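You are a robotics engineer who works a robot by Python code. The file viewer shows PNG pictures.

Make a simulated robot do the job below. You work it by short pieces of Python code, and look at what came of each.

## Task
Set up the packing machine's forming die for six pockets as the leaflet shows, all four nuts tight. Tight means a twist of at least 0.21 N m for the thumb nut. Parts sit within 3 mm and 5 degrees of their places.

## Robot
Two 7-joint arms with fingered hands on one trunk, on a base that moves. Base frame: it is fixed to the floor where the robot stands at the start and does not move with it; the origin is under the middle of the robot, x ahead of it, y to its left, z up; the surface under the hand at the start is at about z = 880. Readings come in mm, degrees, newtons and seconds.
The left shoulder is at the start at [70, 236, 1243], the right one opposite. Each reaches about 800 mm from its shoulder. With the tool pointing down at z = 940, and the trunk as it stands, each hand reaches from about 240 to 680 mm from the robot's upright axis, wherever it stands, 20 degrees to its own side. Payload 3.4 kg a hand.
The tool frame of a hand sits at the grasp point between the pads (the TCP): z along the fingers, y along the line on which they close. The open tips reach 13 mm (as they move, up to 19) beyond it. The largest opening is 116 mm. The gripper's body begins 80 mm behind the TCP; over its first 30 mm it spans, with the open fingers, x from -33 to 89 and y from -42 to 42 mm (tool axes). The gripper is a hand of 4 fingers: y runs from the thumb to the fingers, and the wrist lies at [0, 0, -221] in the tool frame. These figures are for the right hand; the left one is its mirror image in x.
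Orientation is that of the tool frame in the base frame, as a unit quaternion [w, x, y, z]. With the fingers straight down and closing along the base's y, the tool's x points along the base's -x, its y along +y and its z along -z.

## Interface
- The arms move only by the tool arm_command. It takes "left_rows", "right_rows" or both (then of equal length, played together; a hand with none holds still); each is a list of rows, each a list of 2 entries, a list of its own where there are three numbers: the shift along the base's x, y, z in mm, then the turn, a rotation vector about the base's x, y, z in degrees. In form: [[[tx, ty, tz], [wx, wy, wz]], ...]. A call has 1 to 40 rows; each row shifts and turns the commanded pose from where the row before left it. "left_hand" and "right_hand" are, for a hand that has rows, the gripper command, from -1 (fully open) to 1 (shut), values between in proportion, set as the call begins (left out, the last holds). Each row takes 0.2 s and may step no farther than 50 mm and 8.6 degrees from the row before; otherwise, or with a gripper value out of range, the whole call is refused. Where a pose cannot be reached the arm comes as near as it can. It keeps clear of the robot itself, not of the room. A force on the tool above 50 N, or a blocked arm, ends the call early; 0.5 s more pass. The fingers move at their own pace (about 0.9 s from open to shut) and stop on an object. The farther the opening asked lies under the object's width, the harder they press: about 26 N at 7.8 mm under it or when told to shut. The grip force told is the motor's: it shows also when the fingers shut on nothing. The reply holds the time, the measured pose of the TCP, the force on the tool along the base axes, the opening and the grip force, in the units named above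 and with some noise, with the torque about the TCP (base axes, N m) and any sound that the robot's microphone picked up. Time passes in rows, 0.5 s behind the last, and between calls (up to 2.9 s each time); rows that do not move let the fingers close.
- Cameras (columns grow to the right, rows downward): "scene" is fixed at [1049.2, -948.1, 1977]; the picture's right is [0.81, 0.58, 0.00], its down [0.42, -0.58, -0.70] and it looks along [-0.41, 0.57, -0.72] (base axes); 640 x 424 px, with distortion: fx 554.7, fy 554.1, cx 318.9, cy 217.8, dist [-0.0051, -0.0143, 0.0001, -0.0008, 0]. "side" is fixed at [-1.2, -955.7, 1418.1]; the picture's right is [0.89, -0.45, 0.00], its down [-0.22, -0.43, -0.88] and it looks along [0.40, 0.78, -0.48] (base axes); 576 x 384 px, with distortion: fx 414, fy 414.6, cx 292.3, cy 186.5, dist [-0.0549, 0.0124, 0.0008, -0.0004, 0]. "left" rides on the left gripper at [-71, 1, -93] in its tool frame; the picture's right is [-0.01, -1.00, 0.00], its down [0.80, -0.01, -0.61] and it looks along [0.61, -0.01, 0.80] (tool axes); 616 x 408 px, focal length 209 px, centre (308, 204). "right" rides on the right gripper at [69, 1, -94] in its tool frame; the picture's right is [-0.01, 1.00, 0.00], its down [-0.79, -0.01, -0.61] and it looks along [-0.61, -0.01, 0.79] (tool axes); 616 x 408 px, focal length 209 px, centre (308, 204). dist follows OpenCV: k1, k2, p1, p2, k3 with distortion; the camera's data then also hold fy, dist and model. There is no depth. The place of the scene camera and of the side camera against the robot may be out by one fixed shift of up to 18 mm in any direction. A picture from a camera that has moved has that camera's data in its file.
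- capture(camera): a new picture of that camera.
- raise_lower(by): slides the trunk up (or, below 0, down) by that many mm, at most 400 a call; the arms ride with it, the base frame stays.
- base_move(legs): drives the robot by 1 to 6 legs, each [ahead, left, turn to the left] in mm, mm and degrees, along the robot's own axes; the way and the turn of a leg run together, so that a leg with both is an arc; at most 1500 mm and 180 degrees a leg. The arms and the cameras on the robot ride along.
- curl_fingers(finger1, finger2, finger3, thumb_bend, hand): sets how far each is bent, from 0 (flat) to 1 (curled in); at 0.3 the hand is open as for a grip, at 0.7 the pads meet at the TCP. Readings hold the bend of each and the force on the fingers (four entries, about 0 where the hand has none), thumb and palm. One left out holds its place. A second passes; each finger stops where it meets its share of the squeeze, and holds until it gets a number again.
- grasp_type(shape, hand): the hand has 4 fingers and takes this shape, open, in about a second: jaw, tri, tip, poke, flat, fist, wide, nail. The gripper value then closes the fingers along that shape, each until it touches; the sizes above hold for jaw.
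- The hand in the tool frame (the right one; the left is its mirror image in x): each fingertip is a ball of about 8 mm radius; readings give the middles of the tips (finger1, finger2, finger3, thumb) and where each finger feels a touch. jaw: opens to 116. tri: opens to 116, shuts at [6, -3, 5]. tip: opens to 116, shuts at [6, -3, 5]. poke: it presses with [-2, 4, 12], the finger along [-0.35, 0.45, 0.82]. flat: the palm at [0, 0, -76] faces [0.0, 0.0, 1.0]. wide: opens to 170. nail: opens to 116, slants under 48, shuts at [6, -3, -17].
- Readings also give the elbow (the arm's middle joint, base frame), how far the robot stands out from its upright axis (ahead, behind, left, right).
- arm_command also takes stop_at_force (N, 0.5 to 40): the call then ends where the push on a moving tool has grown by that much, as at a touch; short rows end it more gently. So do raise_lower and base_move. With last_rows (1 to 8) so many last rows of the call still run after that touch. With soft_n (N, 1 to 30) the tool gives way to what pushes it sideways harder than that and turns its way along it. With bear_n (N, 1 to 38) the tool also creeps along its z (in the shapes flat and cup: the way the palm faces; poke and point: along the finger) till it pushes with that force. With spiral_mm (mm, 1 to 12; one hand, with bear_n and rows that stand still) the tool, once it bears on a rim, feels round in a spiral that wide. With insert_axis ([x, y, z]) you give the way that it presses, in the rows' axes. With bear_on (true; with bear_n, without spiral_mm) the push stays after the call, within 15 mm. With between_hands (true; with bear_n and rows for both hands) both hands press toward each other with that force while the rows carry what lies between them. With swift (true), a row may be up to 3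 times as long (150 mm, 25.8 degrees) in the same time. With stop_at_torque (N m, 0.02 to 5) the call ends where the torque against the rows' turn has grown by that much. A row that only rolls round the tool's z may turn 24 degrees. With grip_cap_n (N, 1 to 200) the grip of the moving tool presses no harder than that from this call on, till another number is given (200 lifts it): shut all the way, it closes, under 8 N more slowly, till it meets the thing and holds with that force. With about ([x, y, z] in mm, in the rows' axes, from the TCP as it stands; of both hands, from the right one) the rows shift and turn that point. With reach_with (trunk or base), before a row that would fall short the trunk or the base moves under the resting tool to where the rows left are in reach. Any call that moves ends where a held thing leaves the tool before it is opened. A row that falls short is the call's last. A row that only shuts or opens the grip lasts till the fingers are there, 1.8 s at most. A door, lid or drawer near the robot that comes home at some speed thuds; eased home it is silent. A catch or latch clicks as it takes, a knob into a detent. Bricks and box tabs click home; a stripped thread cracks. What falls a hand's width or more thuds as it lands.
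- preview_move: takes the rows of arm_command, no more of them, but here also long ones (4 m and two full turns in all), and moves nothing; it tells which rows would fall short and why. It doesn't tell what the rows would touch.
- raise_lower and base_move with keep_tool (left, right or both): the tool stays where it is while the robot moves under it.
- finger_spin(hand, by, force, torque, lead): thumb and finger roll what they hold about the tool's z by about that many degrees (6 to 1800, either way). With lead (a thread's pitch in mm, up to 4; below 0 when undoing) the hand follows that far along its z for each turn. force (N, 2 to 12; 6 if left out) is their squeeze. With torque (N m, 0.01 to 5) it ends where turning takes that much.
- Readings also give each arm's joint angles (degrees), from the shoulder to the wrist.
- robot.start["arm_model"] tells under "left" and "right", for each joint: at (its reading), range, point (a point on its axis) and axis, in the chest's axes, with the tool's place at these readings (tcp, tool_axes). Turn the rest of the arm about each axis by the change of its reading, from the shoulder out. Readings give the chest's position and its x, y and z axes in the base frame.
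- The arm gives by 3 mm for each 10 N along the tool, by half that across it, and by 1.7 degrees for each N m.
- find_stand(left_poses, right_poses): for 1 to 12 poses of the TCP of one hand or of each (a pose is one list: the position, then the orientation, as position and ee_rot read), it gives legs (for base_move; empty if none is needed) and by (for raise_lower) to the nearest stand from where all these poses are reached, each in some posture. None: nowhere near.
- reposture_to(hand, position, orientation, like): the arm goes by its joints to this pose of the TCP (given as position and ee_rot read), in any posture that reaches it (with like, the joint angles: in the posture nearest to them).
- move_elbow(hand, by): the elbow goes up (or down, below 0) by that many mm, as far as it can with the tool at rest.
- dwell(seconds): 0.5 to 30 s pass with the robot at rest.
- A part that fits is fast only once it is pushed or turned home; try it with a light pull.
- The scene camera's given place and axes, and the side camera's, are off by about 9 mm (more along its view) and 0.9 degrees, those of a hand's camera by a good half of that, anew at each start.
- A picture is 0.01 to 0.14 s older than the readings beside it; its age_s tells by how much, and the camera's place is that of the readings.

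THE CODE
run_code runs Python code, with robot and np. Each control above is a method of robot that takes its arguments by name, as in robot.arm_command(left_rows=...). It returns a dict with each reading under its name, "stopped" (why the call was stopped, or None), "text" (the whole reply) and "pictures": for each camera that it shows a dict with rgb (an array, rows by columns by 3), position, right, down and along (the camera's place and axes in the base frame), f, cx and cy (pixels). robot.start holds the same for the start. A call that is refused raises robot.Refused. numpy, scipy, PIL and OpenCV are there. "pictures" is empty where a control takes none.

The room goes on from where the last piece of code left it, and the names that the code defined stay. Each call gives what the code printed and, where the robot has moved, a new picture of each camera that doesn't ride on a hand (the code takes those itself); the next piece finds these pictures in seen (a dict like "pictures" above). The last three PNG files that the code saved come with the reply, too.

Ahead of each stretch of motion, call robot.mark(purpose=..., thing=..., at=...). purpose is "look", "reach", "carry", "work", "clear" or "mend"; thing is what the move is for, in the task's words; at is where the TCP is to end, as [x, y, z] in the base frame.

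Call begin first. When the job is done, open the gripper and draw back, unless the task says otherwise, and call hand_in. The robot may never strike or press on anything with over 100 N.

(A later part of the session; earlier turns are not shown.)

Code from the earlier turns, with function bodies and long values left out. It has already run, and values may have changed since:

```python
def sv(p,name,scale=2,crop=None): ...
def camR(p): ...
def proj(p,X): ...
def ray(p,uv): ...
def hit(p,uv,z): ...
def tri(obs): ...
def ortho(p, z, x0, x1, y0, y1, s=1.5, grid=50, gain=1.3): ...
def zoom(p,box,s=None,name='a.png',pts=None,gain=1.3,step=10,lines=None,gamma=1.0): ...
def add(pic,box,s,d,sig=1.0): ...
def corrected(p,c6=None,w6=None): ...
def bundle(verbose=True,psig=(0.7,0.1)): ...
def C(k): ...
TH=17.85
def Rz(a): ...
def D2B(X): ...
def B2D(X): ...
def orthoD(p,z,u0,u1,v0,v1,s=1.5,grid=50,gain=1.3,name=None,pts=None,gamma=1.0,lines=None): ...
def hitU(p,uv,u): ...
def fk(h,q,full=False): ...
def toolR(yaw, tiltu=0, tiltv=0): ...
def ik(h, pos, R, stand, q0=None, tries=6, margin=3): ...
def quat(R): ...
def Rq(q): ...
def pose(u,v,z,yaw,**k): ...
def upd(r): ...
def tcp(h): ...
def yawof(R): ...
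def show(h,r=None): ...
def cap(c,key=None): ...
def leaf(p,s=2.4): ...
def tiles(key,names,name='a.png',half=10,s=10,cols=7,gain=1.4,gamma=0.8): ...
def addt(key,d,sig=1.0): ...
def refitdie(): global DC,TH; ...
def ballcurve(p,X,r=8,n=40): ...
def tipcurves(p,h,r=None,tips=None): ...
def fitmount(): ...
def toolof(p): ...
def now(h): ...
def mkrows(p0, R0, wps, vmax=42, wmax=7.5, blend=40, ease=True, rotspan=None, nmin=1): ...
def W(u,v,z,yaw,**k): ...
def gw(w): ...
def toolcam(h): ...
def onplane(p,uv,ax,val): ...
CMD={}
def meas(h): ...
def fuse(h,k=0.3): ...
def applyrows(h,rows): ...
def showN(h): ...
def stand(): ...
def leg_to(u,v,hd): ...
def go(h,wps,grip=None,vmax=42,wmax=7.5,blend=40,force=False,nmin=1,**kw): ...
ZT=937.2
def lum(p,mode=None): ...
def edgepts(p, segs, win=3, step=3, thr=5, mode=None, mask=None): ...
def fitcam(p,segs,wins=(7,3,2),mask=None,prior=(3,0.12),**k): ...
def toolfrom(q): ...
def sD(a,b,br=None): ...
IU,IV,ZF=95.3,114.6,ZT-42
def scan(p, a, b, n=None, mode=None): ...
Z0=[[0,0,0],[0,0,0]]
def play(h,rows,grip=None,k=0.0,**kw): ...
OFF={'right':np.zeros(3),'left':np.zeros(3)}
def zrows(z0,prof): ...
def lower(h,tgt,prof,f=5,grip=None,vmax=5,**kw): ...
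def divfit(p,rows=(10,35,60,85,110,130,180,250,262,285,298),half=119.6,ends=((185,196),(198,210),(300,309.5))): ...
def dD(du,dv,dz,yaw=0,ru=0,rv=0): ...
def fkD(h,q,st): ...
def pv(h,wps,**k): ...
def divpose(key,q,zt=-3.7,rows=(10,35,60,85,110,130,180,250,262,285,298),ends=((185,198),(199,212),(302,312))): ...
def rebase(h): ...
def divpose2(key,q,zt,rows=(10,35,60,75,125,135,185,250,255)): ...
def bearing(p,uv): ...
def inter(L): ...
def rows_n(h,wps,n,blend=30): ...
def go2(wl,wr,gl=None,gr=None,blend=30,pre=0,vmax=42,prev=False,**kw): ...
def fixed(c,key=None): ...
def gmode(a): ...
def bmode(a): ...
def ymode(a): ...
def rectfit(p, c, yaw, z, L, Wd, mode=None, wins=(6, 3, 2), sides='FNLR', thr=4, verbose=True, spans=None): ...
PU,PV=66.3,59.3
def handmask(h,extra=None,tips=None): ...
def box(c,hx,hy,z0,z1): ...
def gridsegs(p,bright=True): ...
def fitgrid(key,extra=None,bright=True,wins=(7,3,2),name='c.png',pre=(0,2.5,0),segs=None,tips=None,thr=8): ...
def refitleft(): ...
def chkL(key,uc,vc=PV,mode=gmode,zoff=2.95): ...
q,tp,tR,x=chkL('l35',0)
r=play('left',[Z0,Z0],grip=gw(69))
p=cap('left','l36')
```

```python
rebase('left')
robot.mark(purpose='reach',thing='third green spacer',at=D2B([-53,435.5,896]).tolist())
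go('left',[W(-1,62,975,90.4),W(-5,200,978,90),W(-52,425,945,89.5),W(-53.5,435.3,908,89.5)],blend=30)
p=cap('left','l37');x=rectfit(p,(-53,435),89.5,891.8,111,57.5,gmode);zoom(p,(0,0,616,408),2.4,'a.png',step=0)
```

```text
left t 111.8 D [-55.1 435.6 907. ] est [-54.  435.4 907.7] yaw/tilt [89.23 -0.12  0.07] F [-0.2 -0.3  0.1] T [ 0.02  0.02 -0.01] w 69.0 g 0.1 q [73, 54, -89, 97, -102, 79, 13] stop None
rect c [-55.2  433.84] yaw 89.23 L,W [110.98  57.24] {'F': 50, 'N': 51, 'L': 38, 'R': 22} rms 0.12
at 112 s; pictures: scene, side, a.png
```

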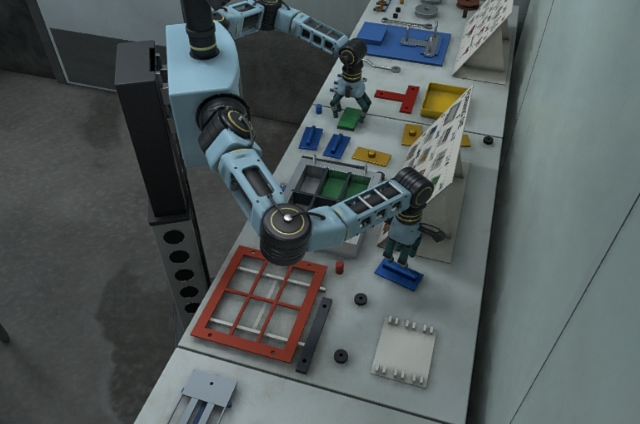

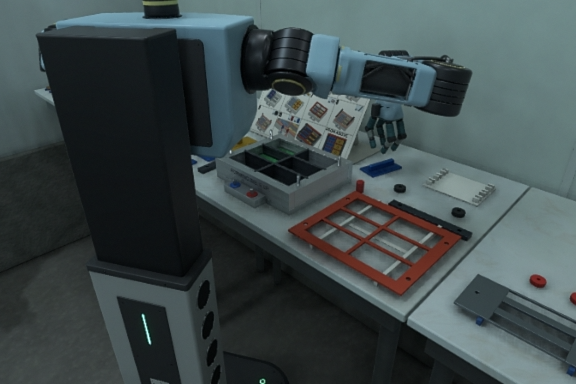

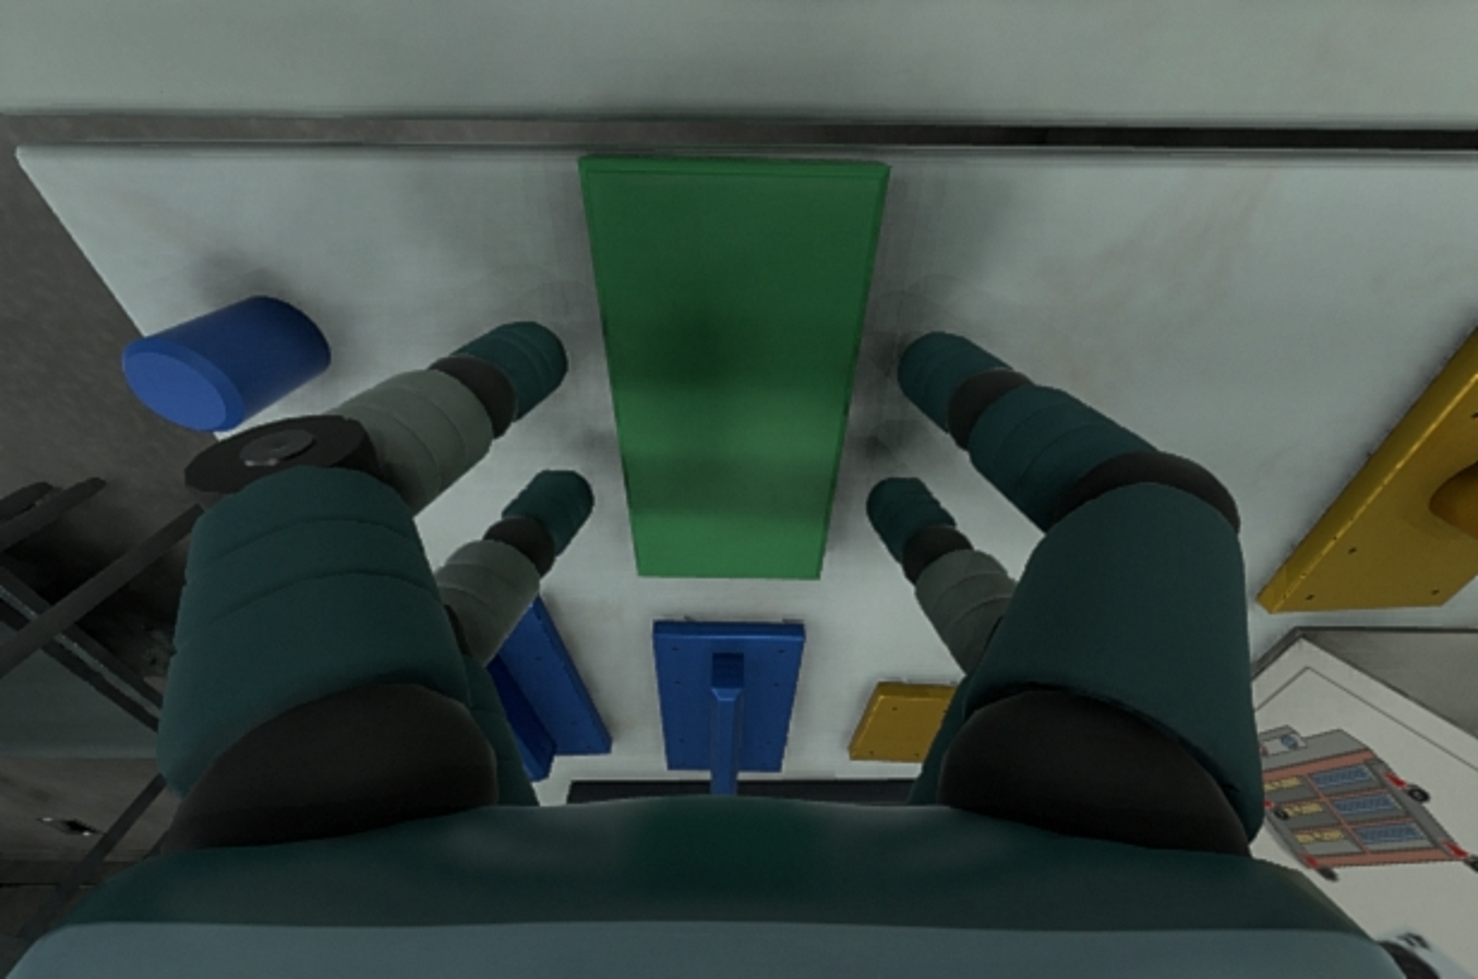

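```python
rebase('left')
play('left',[dD(0,-0.8,-6),dD(0,-0.7,-4),dD(0,0,-1.85)])
p=cap('left','l38');x=rectfit(p,x[:2],x[2],891.8,111,57.5,gmode);t=B2D(now('left')[0]);dtop=(t[2]+94.5-891.8)*57.04/x[4]-94.5;print(t.round(1),'top below tcp',dtop.round(2))
if np.linalg.norm(x[:2]-t[:2])<2.5 and 1.8<dtop<3.8:
    r=play('left',[Z0,Z0],grip=1,grip_cap_n=12);print(r['left_fingertips'],r['left_finger forces'])
    if min(r['left_finger forces'][i] for i in (0,1,2,4))>4:
        robot.mark(purpose='carry',thing='third green spacer',at=D2B([-PU,PV,950]).tolist())
        go('left',[W(-55,432,945,89.3),W(-60,280,995,90),W(-67,120,995,90),W(-67.3,PV+2,985,90),W(-67,PV-0.4,962,90)],vmax=34,blend=30)
        p=cap('left','l39');q,tp,tR=fitgrid('l39',box((0.5,0),56,29.5,0,16),pre=(0.8,0.4,-1))
        x=rectfit(q,B2D(tp),90,tp[2]-dtop,110.4,57,gmode,sides='FNR')
        orthoD(q,ZT,-125,-5,-30,150,7,grid=5,name='a.png',gamma=0.6,gain=1.4);print(B2D(q['position']))
```

```text
left t 113.1 D [-53.9 434.3 895.3] est [-55.1 434.1 895.1] yaw/tilt [89.3  -0.02 -0.05] F [-0.4  0.1 -0.6] T [-0.01 -0.02 -0.05] w 69.0 g 0.0 q [72, 54, -89, 96, -102, 77, 13] stop None
rect c [-54.21 433.49] yaw 89.23 L,W [111.54  57.21] {'F': 54, 'N': 54, 'L': 42, 'R': 23} rms 0.11
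[-53.9 434.3 895.3] top below tcp 3.22
left t 114.6 D [-53.9 434.3 894.9] est [-55.1 434.1 895.1] yaw/tilt [89.31 -0.05 -0.04] F [-0.  -0.   0.2] T [0.01 0.02 0.  ] w 51.4 g 12.2 q [72, 54, -89, 96, -102, 77, 13] stop None
[[-19.2, 33.8, 5.4], [18.9, 33.8, 4.1], [19.7, -32.5, 4.0], [-18.6, -32.6, 4.0]] [11.0, 10.5, 9.8, 0.0, 11.6, 0.0]
left t 118.1 D [-65.6  59.8 963.4] est [-66.6  59.2 962.4] yaw/tilt [90.3   0.29  0.06] F [-0.3  0.1 -1. ] T [ 0.01  0.01 -0.01] w 51.3 g 11.1 q [79, 6, -93, 112, -102, 91, 77] stop None
cam shift (die axes) [ 0.46 -4.12 -0.61] [ 0.15 -0.23 -0.  ] res {0: (15, 0.1), 2: (14, 0.0), 3: (5, 0.1), 9: (37, 0.1), 10: (4, -0.4), 13: (8, -0.0)}
tool [-63.91  56.29 961.61] [90.29  0.53  0.21]
rect c [-64.29  54.69] yaw 90.47 L,W [110.4   57.21] {'F': 36, 'N': 51, 'R': 23} rms 0.15
[ -64.2901578   117.20903395 1056.34499292]
at 118 s; pictures: scene, side, c.png, a.png
```

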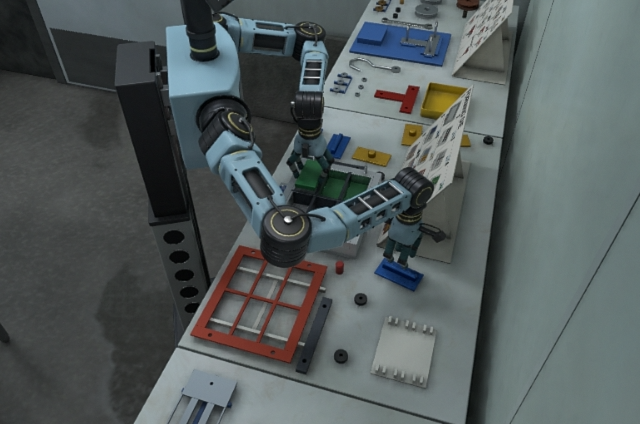

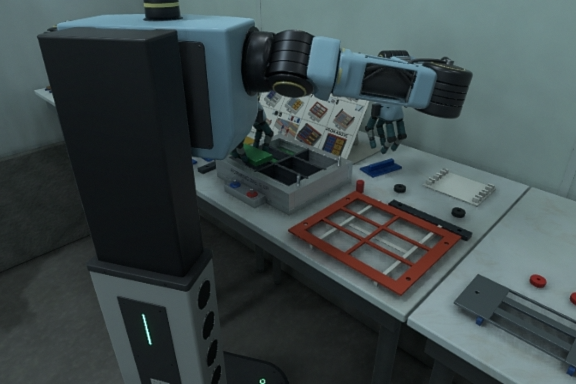

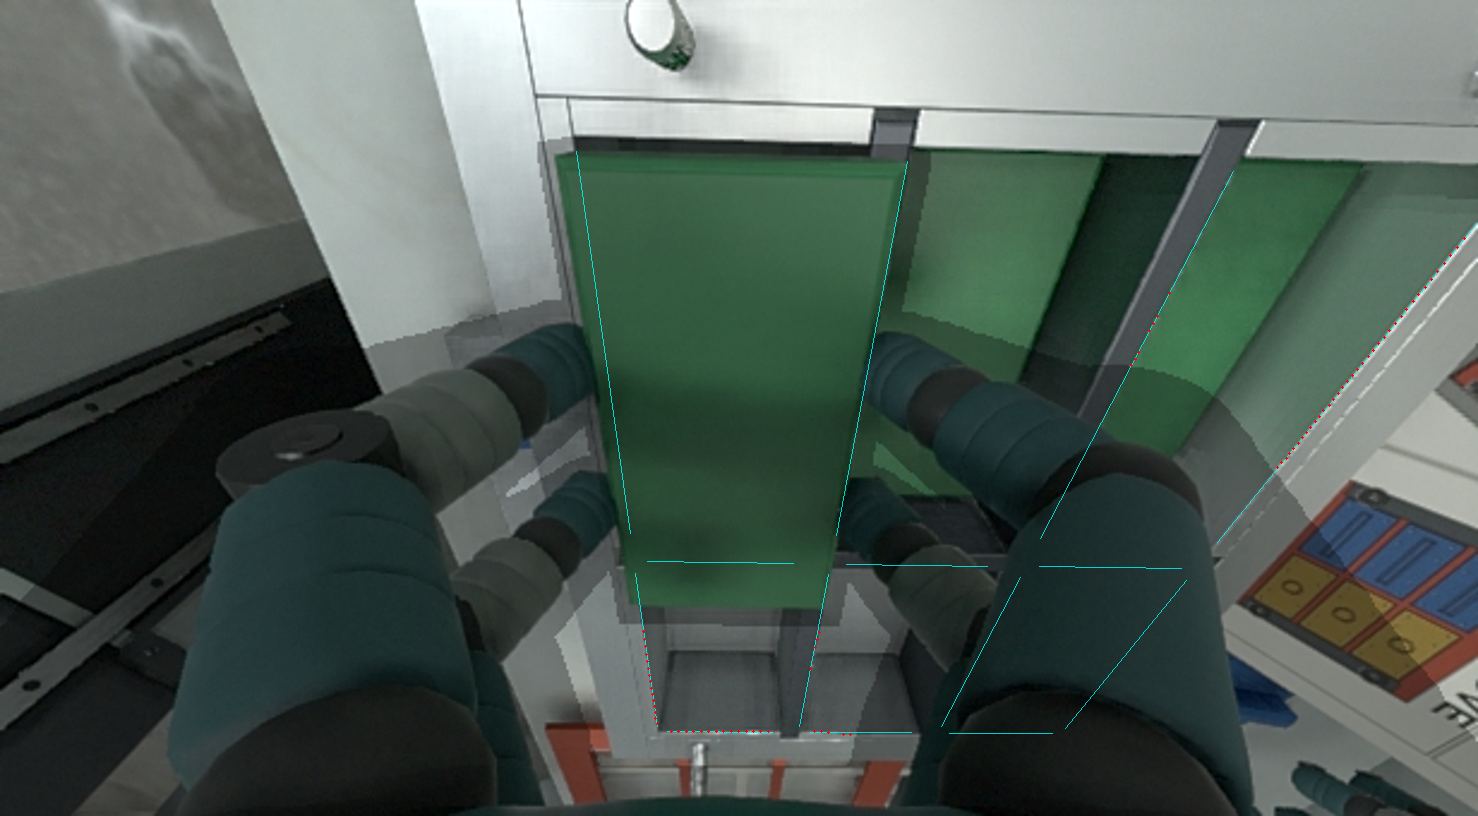

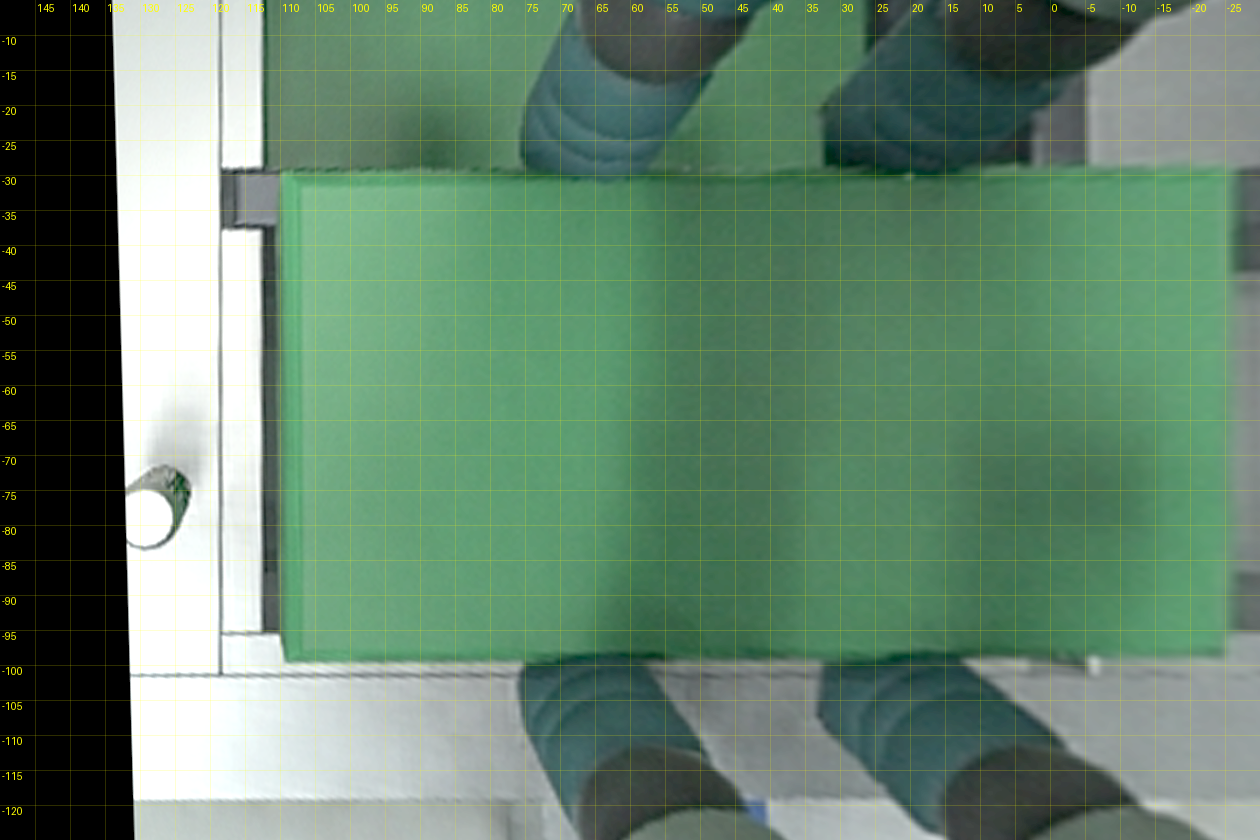

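```python
_gs=gridsegs
def gridsegs(p,bright=True):
    sg=_gs(p,bright);c=B2D(p['position'])
    for s in(-1,1):
        if -8<=(c[1]-s*IV)*s<30: sg+=[sD((a,s*IV,ZT),(b,s*IV,ZT),(0,s,0)) for a,b in [(-91,-42),(-24,24),(42,91)]]
    return sg
CMD['left']=(D2B([-64,58.3,961.6]),now('left')[1])
play('left',[dD(-1.1,1.0,-3.5,-0.2),dD(-0.9,0.8,-2.5,-0.15)])
q,tp,tR,x=chkL('l40',-PU,zoff=3.2)
```

```text
left t 118.9 D [-67.2  60.4 958. ] est [-66.   60.1 955.6] yaw/tilt [89.71  0.22 -0.04] F [-1.2 -0.4 -0.4] T [ 0.01 -0.03 -0.02] w 51.3 g 11.7 q [78, 7, -94, 112, -103, 90, 76] stop None
cam shift (die axes) [-0.2  -1.01 -1.11] [ 0.01 -0.31  0.13] res {0: (17, 0.2), 2: (14, 0.1), 3: (5, 0.1), 9: (34, 0.0), 10: (4, -0.6), 13: (5, -0.0), 15: (34, 0.0), 16: (23, -0.1)}
tool [-65.92  59.79 955.88] [89.84  0.53 -0.03]
rect c [-66.23  57.94] yaw 89.93 L,W [110.4   57.34] {'F': 48, 'N': 53, 'R': 23} rms 0.13
cam [ -65.8  121.1 1050.4]
at 119 s; pictures: scene, side, a.png
```

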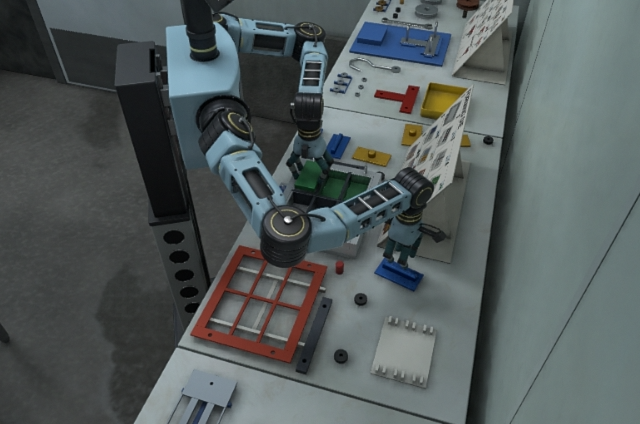

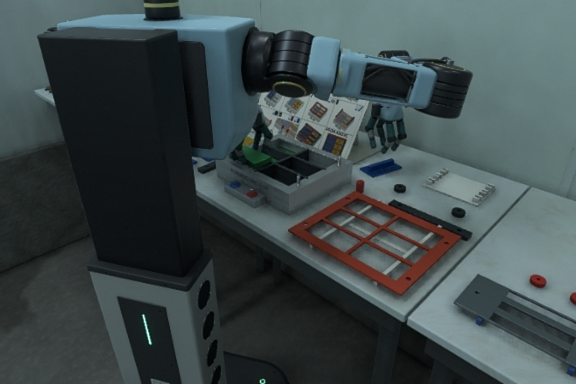

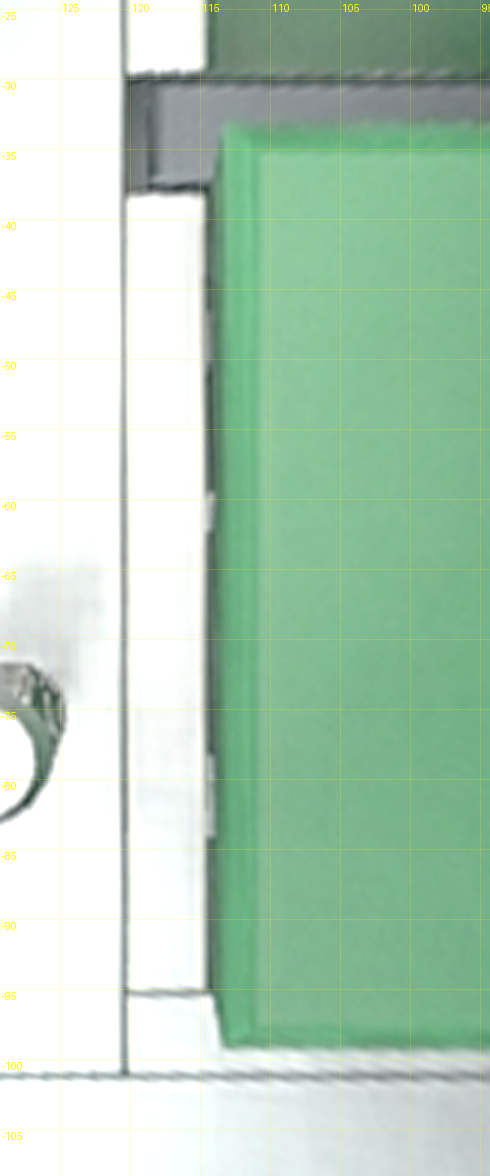

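```python
r=play('left',[dD(-0.1,0.35,-0.8)]+zrows(955,[(945,0.8)]),stop_at_force=2.5);print(r['left_fingertips'],r['left_finger forces'])
q,tp,tR,x=chkL('l41',-PU,zoff=3.2)
```

```text
left t 120.9 D [-67.9  60.  952.7] est [-67.   60.4 951.7] yaw/tilt [89.86  0.11  0.08] F [ 0.4 -1.3 -1.7] T [0.04 0.02 0.02] w 51.3 g 11.7 q [78, 7, -94, 112, -104, 90, 76] stop stopped in row 7 (left hand): the force on the tool changed by as much as was asked; the commanded pose now lies on the row's line, as far along as the tool got
    stopped in row 7 (left hand) the force on the tool changed by as much as was asked; the commanded pose now lies on the row's line, as far along as the tool got
[[-19.2, 33.8, 5.4], [18.9, 33.8, 4.1], [19.7, -32.5, 4.0], [-18.6, -32.6, 4.0]] [10.8, 10.2, 10.0, 0.0, 10.9, 0.0]
cam shift (die axes) [ 0.23 -0.37  0.27] [ 0.01 -0.23  0.09] res {0: (18, 0.3), 2: (14, 0.1), 3: (4, -0.2), 9: (31, -0.0), 10: (6, -0.6), 11: (6, -0.1), 13: (6, 0.1), 15: (35, -0.1), 16: (20, 0.0)}
tool [-66.39  60.02 951.92] [89.95  0.33  0.09]
rect c [-66.74  58.5 ] yaw 90.15 L,W [110.4   57.43] {'F': 47, 'N': 50, 'R': 23} rms 0.14
cam [ -66.1  121.1 1046.5]
at 121 s; pictures: scene, side, a.png
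```

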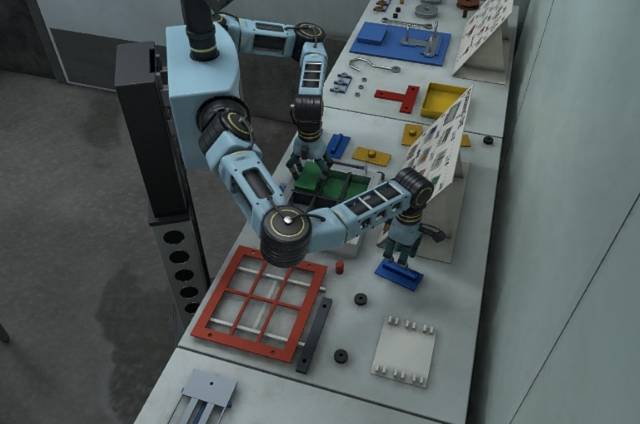

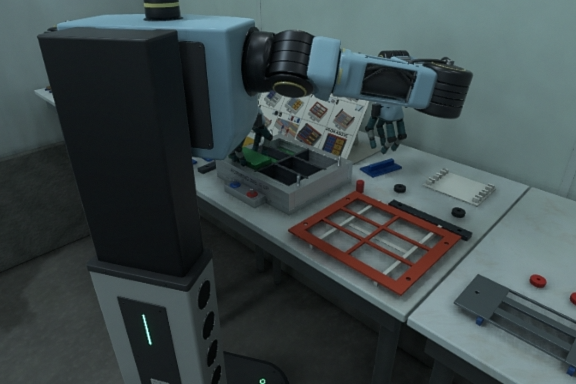

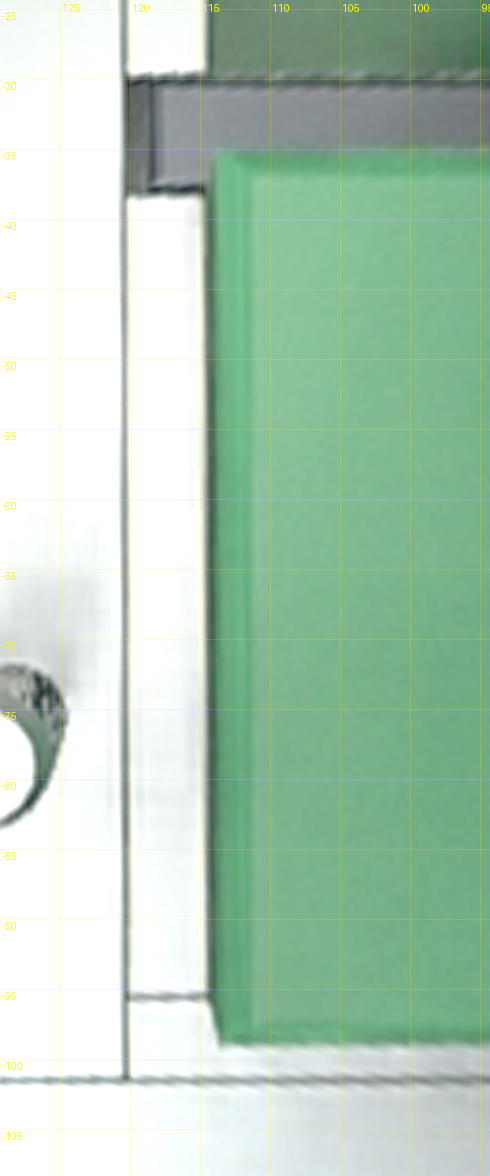

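```python
r=play('left',[dD(0.7,-0.15,0)]+zrows(952,[(947.5,0.65)]),stop_at_force=2.5);print(r['left_fingertips'],r['left_finger forces'])
q,tp,tR,x=chkL('l42',-PU,zoff=3.2)
```

```text
left t 122.6 D [-67.4  59.9 952.3] est [-66.5  60.3 951.3] yaw/tilt [89.88  0.11  0.13] F [-0.8 -1.   1.1] T [0.06 0.02 0.07] w 51.2 g 11.8 q [78, 7, -94, 112, -104, 90, 76] stop stopped in row 6 (left hand): the force on the tool changed by as much as was asked; the commanded pose now lies on the row's line, as far along as the tool got
    stopped in row 6 (left hand) the force on the tool changed by as much as was asked; the commanded pose now lies on the row's line, as far along as the tool got
[[-19.2, 33.8, 5.4], [18.9, 33.8, 4.1], [19.7, -32.5, 4.0], [-18.6, -32.6, 4.0]] [11.1, 10.3, 10.0, 0.0, 11.0, 0.0]
cam shift (die axes) [ 0.11 -0.43  0.02] [ 0.03 -0.32  0.08] res {0: (18, 0.2), 2: (14, 0.0), 3: (4, 0.1), 9: (31, -0.0), 10: (5, -0.5), 11: (5, -0.1), 13: (6, 0.1), 15: (36, -0.0), 16: (20, 0.0)}
tool [-65.87  59.93 951.28] [89.96  0.43  0.17]
rect c [-66.2   58.64] yaw 90.18 L,W [110.4   57.43] {'F': 49, 'N': 54, 'R': 23} rms 0.17
cam [ -65.7  120.9 1046. ]
at 123 s; pictures: scene, side, a.png
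```

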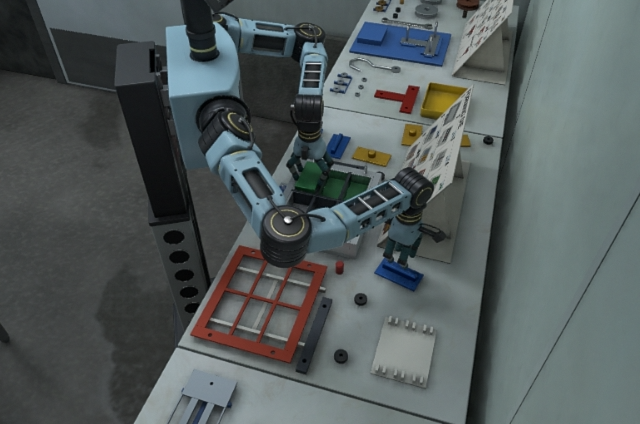

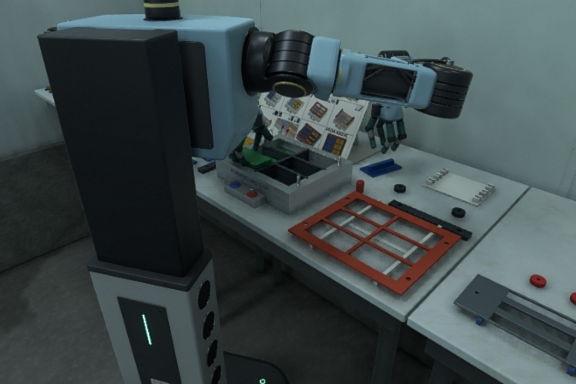

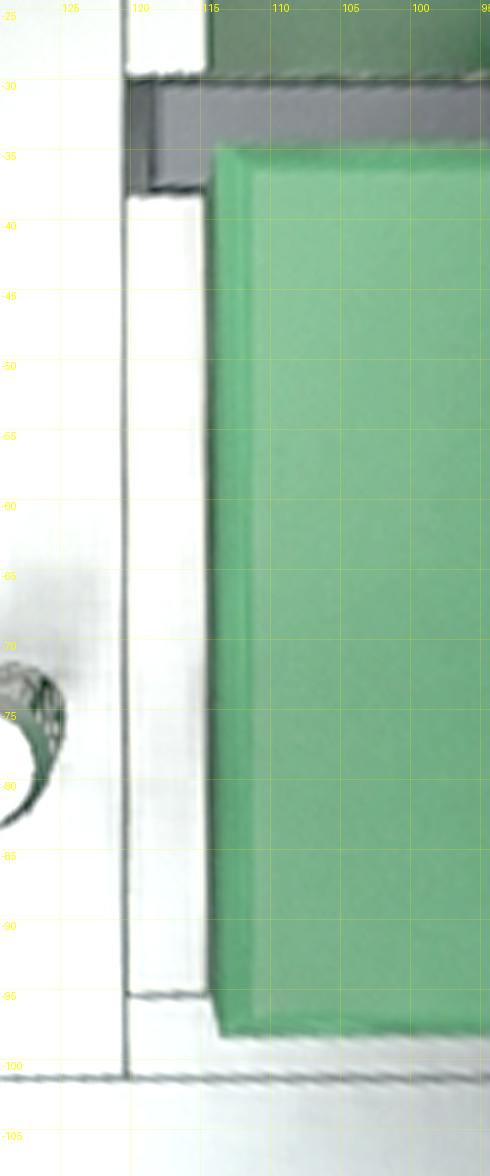

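```python
robot.mark(purpose='clear',thing='third green spacer',at=D2B([-PU,PV,952]).tolist())
r=play('left',[dD(0,-0.3,0.3),Z0],grip=gw(68))
p=cap('left','l43');zoom(p,(0,0,616,408),2.4,'a.png',step=0)
zoom(fixed('scene'),(280,90,440,300),5,'b.png')
```

```text
left t 123.8 D [-66.1  60.  952.7] est [-66.5  60.  951.6] yaw/tilt [89.89  0.18  0.06] F [ 0.1 -0.6  0.3] T [0.03 0.   0.01] w 67.6 g 0.1 q [78, 7, -94, 112, -104, 90, 76] stop None
at 124 s; pictures: scene, side, a.png, b.png
```

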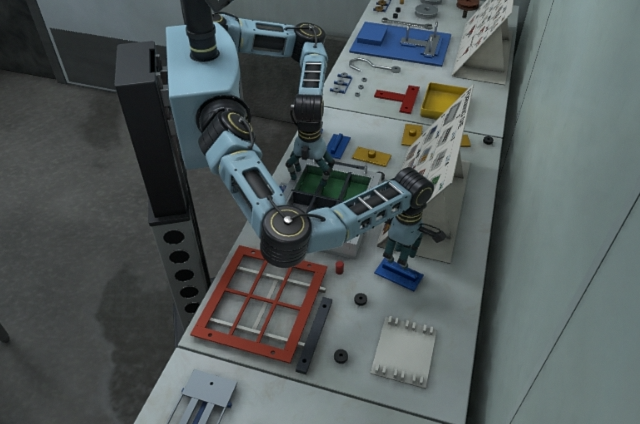

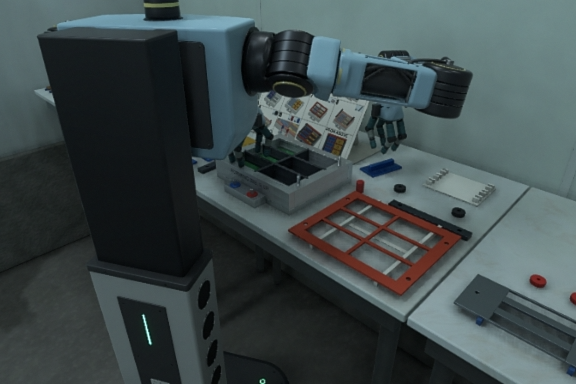

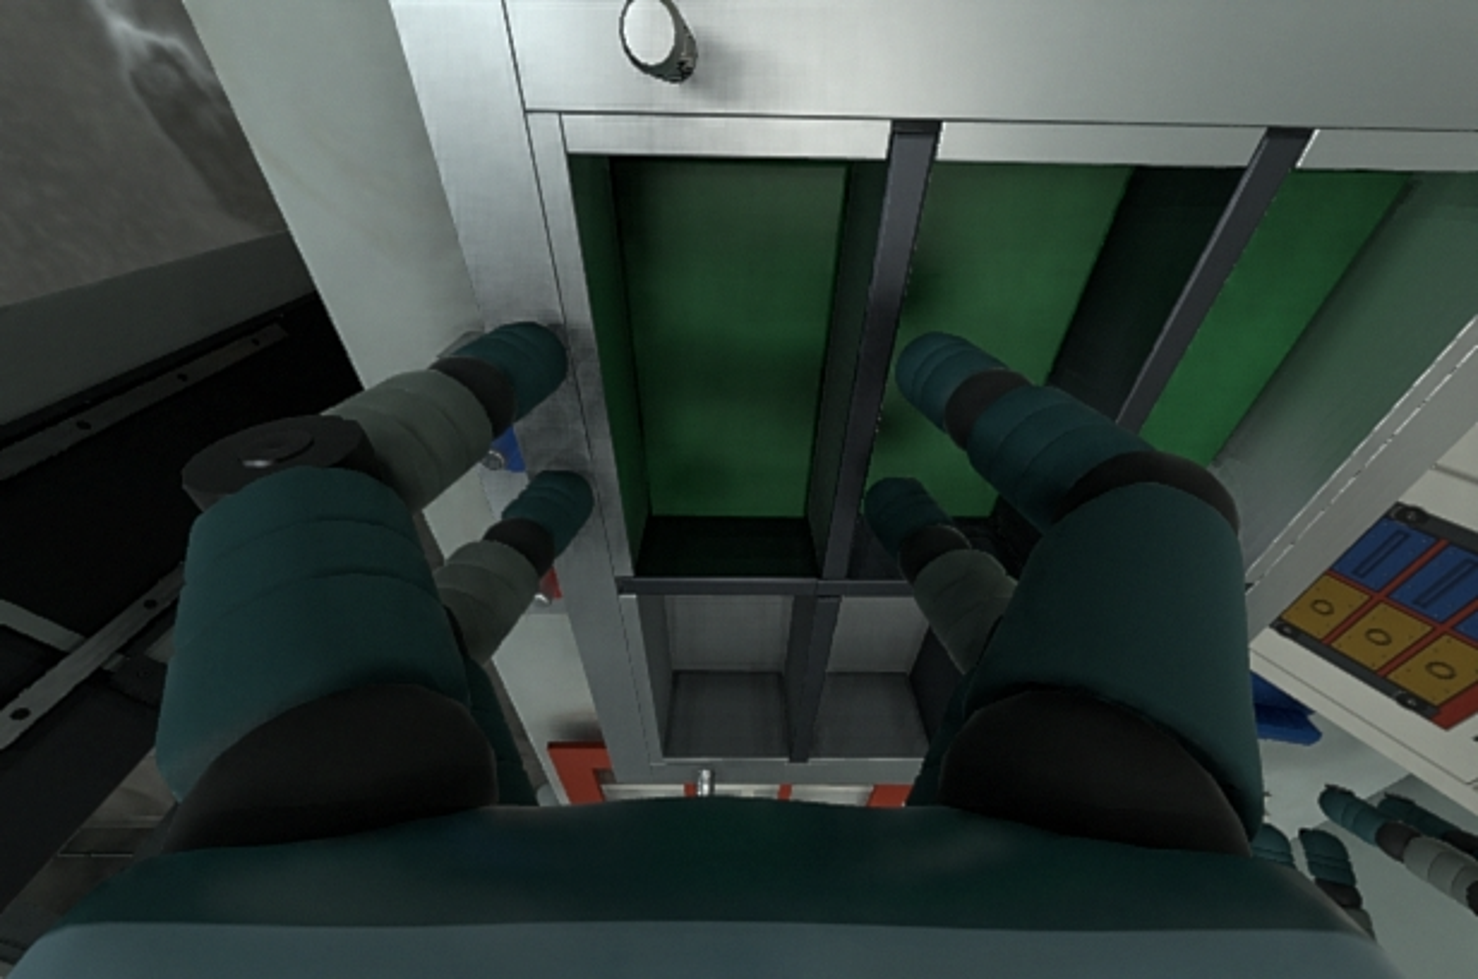

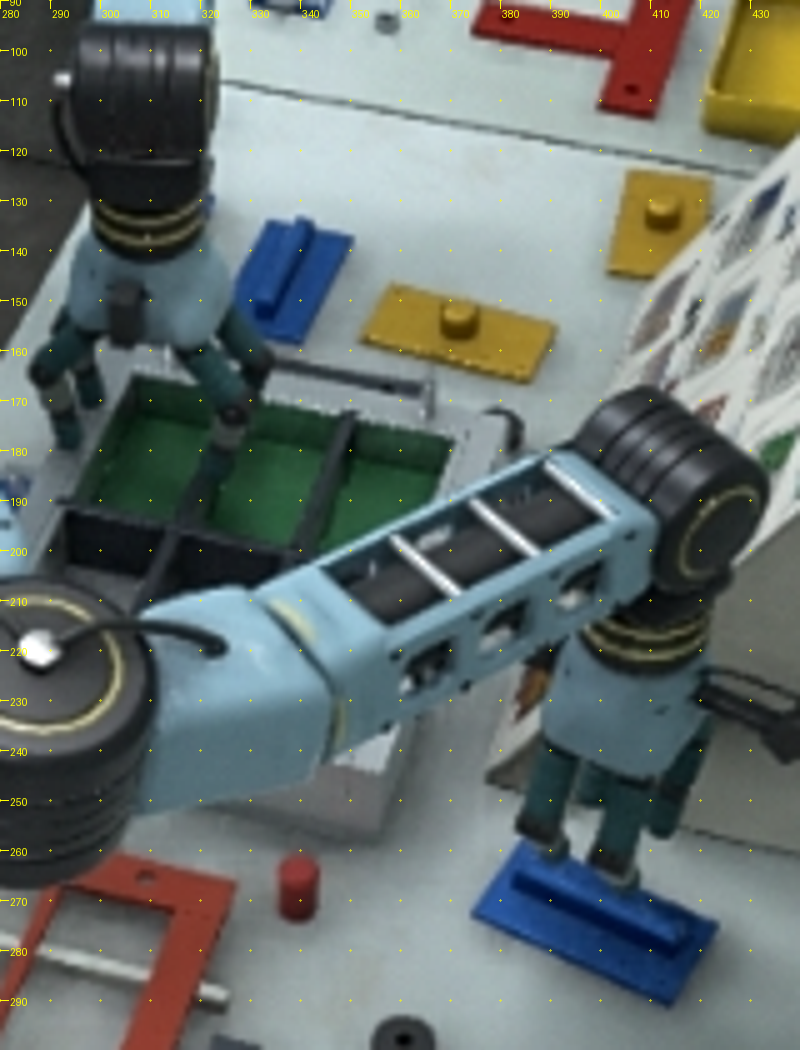

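```python
p=cap('right','r44');print(B2D(now('right')[0]))
xb3=rectfit(p,(235.3,-157),-14,884.8,110,57,bmode,spans={'F':[(-0.1,0.88)],'N':[(-0.1,0.88)],'R':[(-0.9,-0.4),(0.4,0.9)]})
zoom(p,(255,55,365,210),7,'a.png',gamma=0.6)
ex=np.array([np.cos(np.radians(xb3[2])),np.sin(np.radians(xb3[2]))]);ey=np.array([ex[1],-ex[0]])
def loc(uv,z): d=B2D(hit(p,uv,z))[:2]-xb3[:2];return (round(d@ex,1),round(d@ey,1))
print('base end',loc((309,83.5),884.8),[(z,loc((309,87.5),z),loc((309,199),z),loc((301,88),z),loc((318.8,88),z)) for z in (895,898,901,904)])
xb2=rectfit(C('l5'),(-53,290),90,884.8,110,57,bmode,wins=(5,3,2));xb1=rectfit(C('l5'),(-145,300),95,884.8,110,57,bmode,wins=(5,3,2))
xy1=rectfit(C('l5'),(62,271),-5,884.8,110,57,ymode,wins=(5,3,2))
tc=toolcam('right')
for n,xy,xx in [('tip',(712,376),19),('dip',(655,407),19),('pip',(485,482),19),('dipR',(858,405),19),('dip edge',(625,385),19)]: print(n,onplane(tc,np.array(xy)/2.4,0,xx).round(1))
```

```text
[ 234.9879947  -159.16840744  954.58315409]
rect c [ 234.97 -157.57] yaw -14.15 L,W [109.58  56.88] {'F': 23, 'N': 21, 'L': 25, 'R': 8} rms 0.1
base end (np.float64(44.8), np.float64(0.0)) [(895, (np.float64(43.8), np.float64(-0.1)), (np.float64(-46.2), np.float64(-0.6)), (np.float64(43.5), np.float64(-5.3)), (np.float64(43.4), np.float64(6.4))), (898, (np.float64(44.2), np.float64(-0.1)), (np.float64(-44.1), np.float64(-0.6)), (np.float64(43.9), np.float64(-5.2)), (np.float64(43.8), np.float64(6.2))), (901, (np.float64(44.6), np.float64(-0.1)), (np.float64(-41.9), np.float64(-0.6)), (np.float64(44.4), np.float64(-5.1)), (np.float64(44.3), np.float64(6.1))), (904, (np.float64(45.0), np.float64(-0.1)), (np.float64(-39.8), np.float64(-0.6)), (np.float64(44.8), np.float64(-5.1)), (np.float64(44.7), np.float64(6.0)))]
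rect c [-54.23 287.68] yaw 88.55 L,W [109.01  56.64] {'F': 15, 'N': 14, 'L': 8, 'R': 7} rms 0.02
rect c [-143.75  301.51] yaw 96.18 L,W [108.82  57.41] {'F': 14, 'N': 13, 'L': 6, 'R': 6} rms 0.03
rect c [ 62.35 270.14] yaw -4.68 L,W [108.57  56.79] {'F': 20, 'N': 21, 'L': 9, 'R': 8} rms 0.02
tip [19.  -8.5  6.3]
dip [ 19.  -19.1  -7.7]
pip [ 19.  -42.7 -32. ]
dipR [19.  20.5 -8.1]
dip edge [ 19.  -26.8   2.4]
at 124 s; pictures: a.png
```

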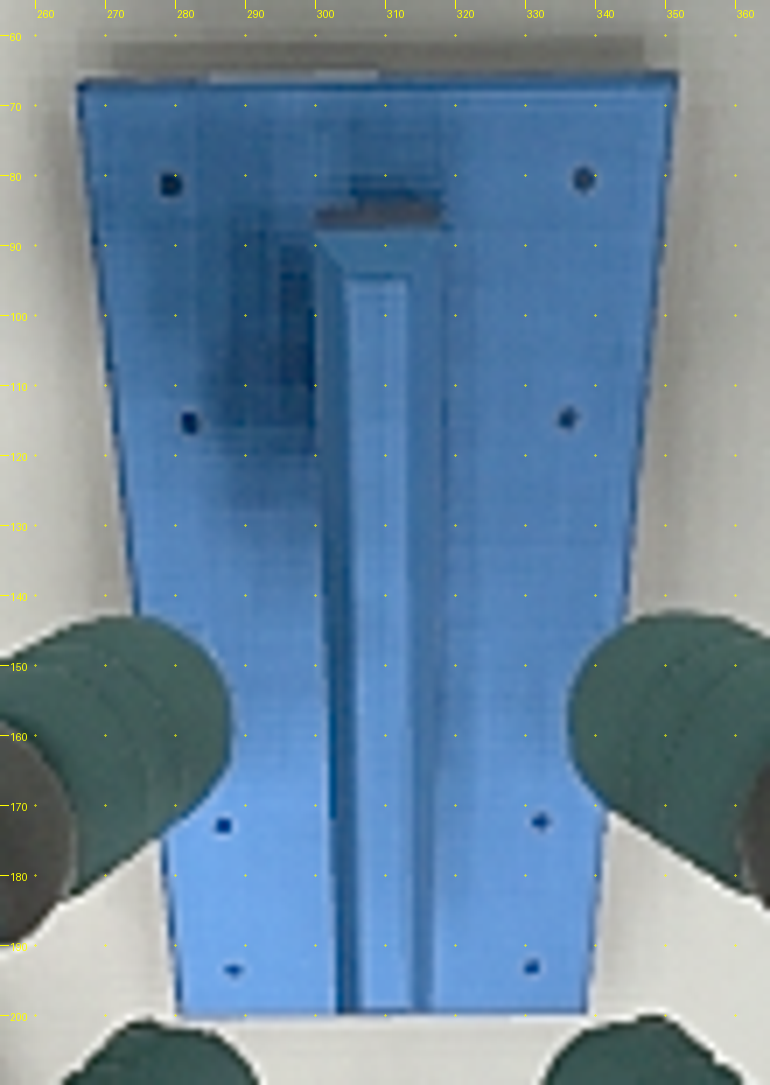

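```python
rebase('left');rebase('right')
robot.mark(purpose='reach',thing='far blue insert',at=D2B([xb3[0],xb3[1],899.5]).tolist())
go2([W(-66,62,988,90),W(-60,190,985,89),W(-55,283,950,88.5),W(-55,287.5,925,88.5)],[W(xb3[0],xb3[1],925,xb3[2]+180),W(xb3[0],xb3[1],900,xb3[2]+180)],gl=gw(24),blend=25)
p=cap('right','r45');x=rectfit(p,xb3[:2],xb3[2],884.8,110,57,bmode,spans={'F':[(0.45,0.88)],'N':[(0.45,0.88)],'R':[(-0.9,-0.4),(0.4,0.9)]});zoom(p,(0,0,616,408),2.4,'a.png',step=0)
p=cap('left','l45');x2=rectfit(p,xb2[:2],xb2[2],884.8,110,57,bmode,spans={'F':[(0.3,0.88)],'N':[(0.3,0.88)],'R':[(-0.9,-0.4),(0.4,0.9)]});zoom(p,(0,0,616,408),2.4,'b.png',step=0)
```

```text
left t 126.8 D [-55.7 287.4 926.5] est [-55.2 287.5 925.4] yaw/tilt [88.53  0.17 -0.12] F [-0.   0.3  0.2] T [-0.02 -0.02 -0.01] w 24.2 g 0.0 q [76, 44, -92, 114, -104, 83, 40] stop None
right t 126.8 D [ 236.5 -158.   900.7] est [ 235.4 -157.7  900.2] yaw/tilt [166.02   0.01   0.19] F [-0.1  0.9  1.7] T [-0.03  0.02  0.02] w 24.9 g 0.1 q [45, 73, -58, 99, -104, 80, -22] stop None
rect c [ 235.87 -158.06] yaw -13.94 L,W [110.47  57.46] {'F': 16, 'N': 16, 'L': 36, 'R': 12} rms 0.08
rect c [-55.11 285.43] yaw 88.7 L,W [111.67  58.11] {'F': 19, 'N': 19, 'L': 31, 'R': 6} rms 0.09
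at 127 s; pictures: scene, side, a.png, b.png
```

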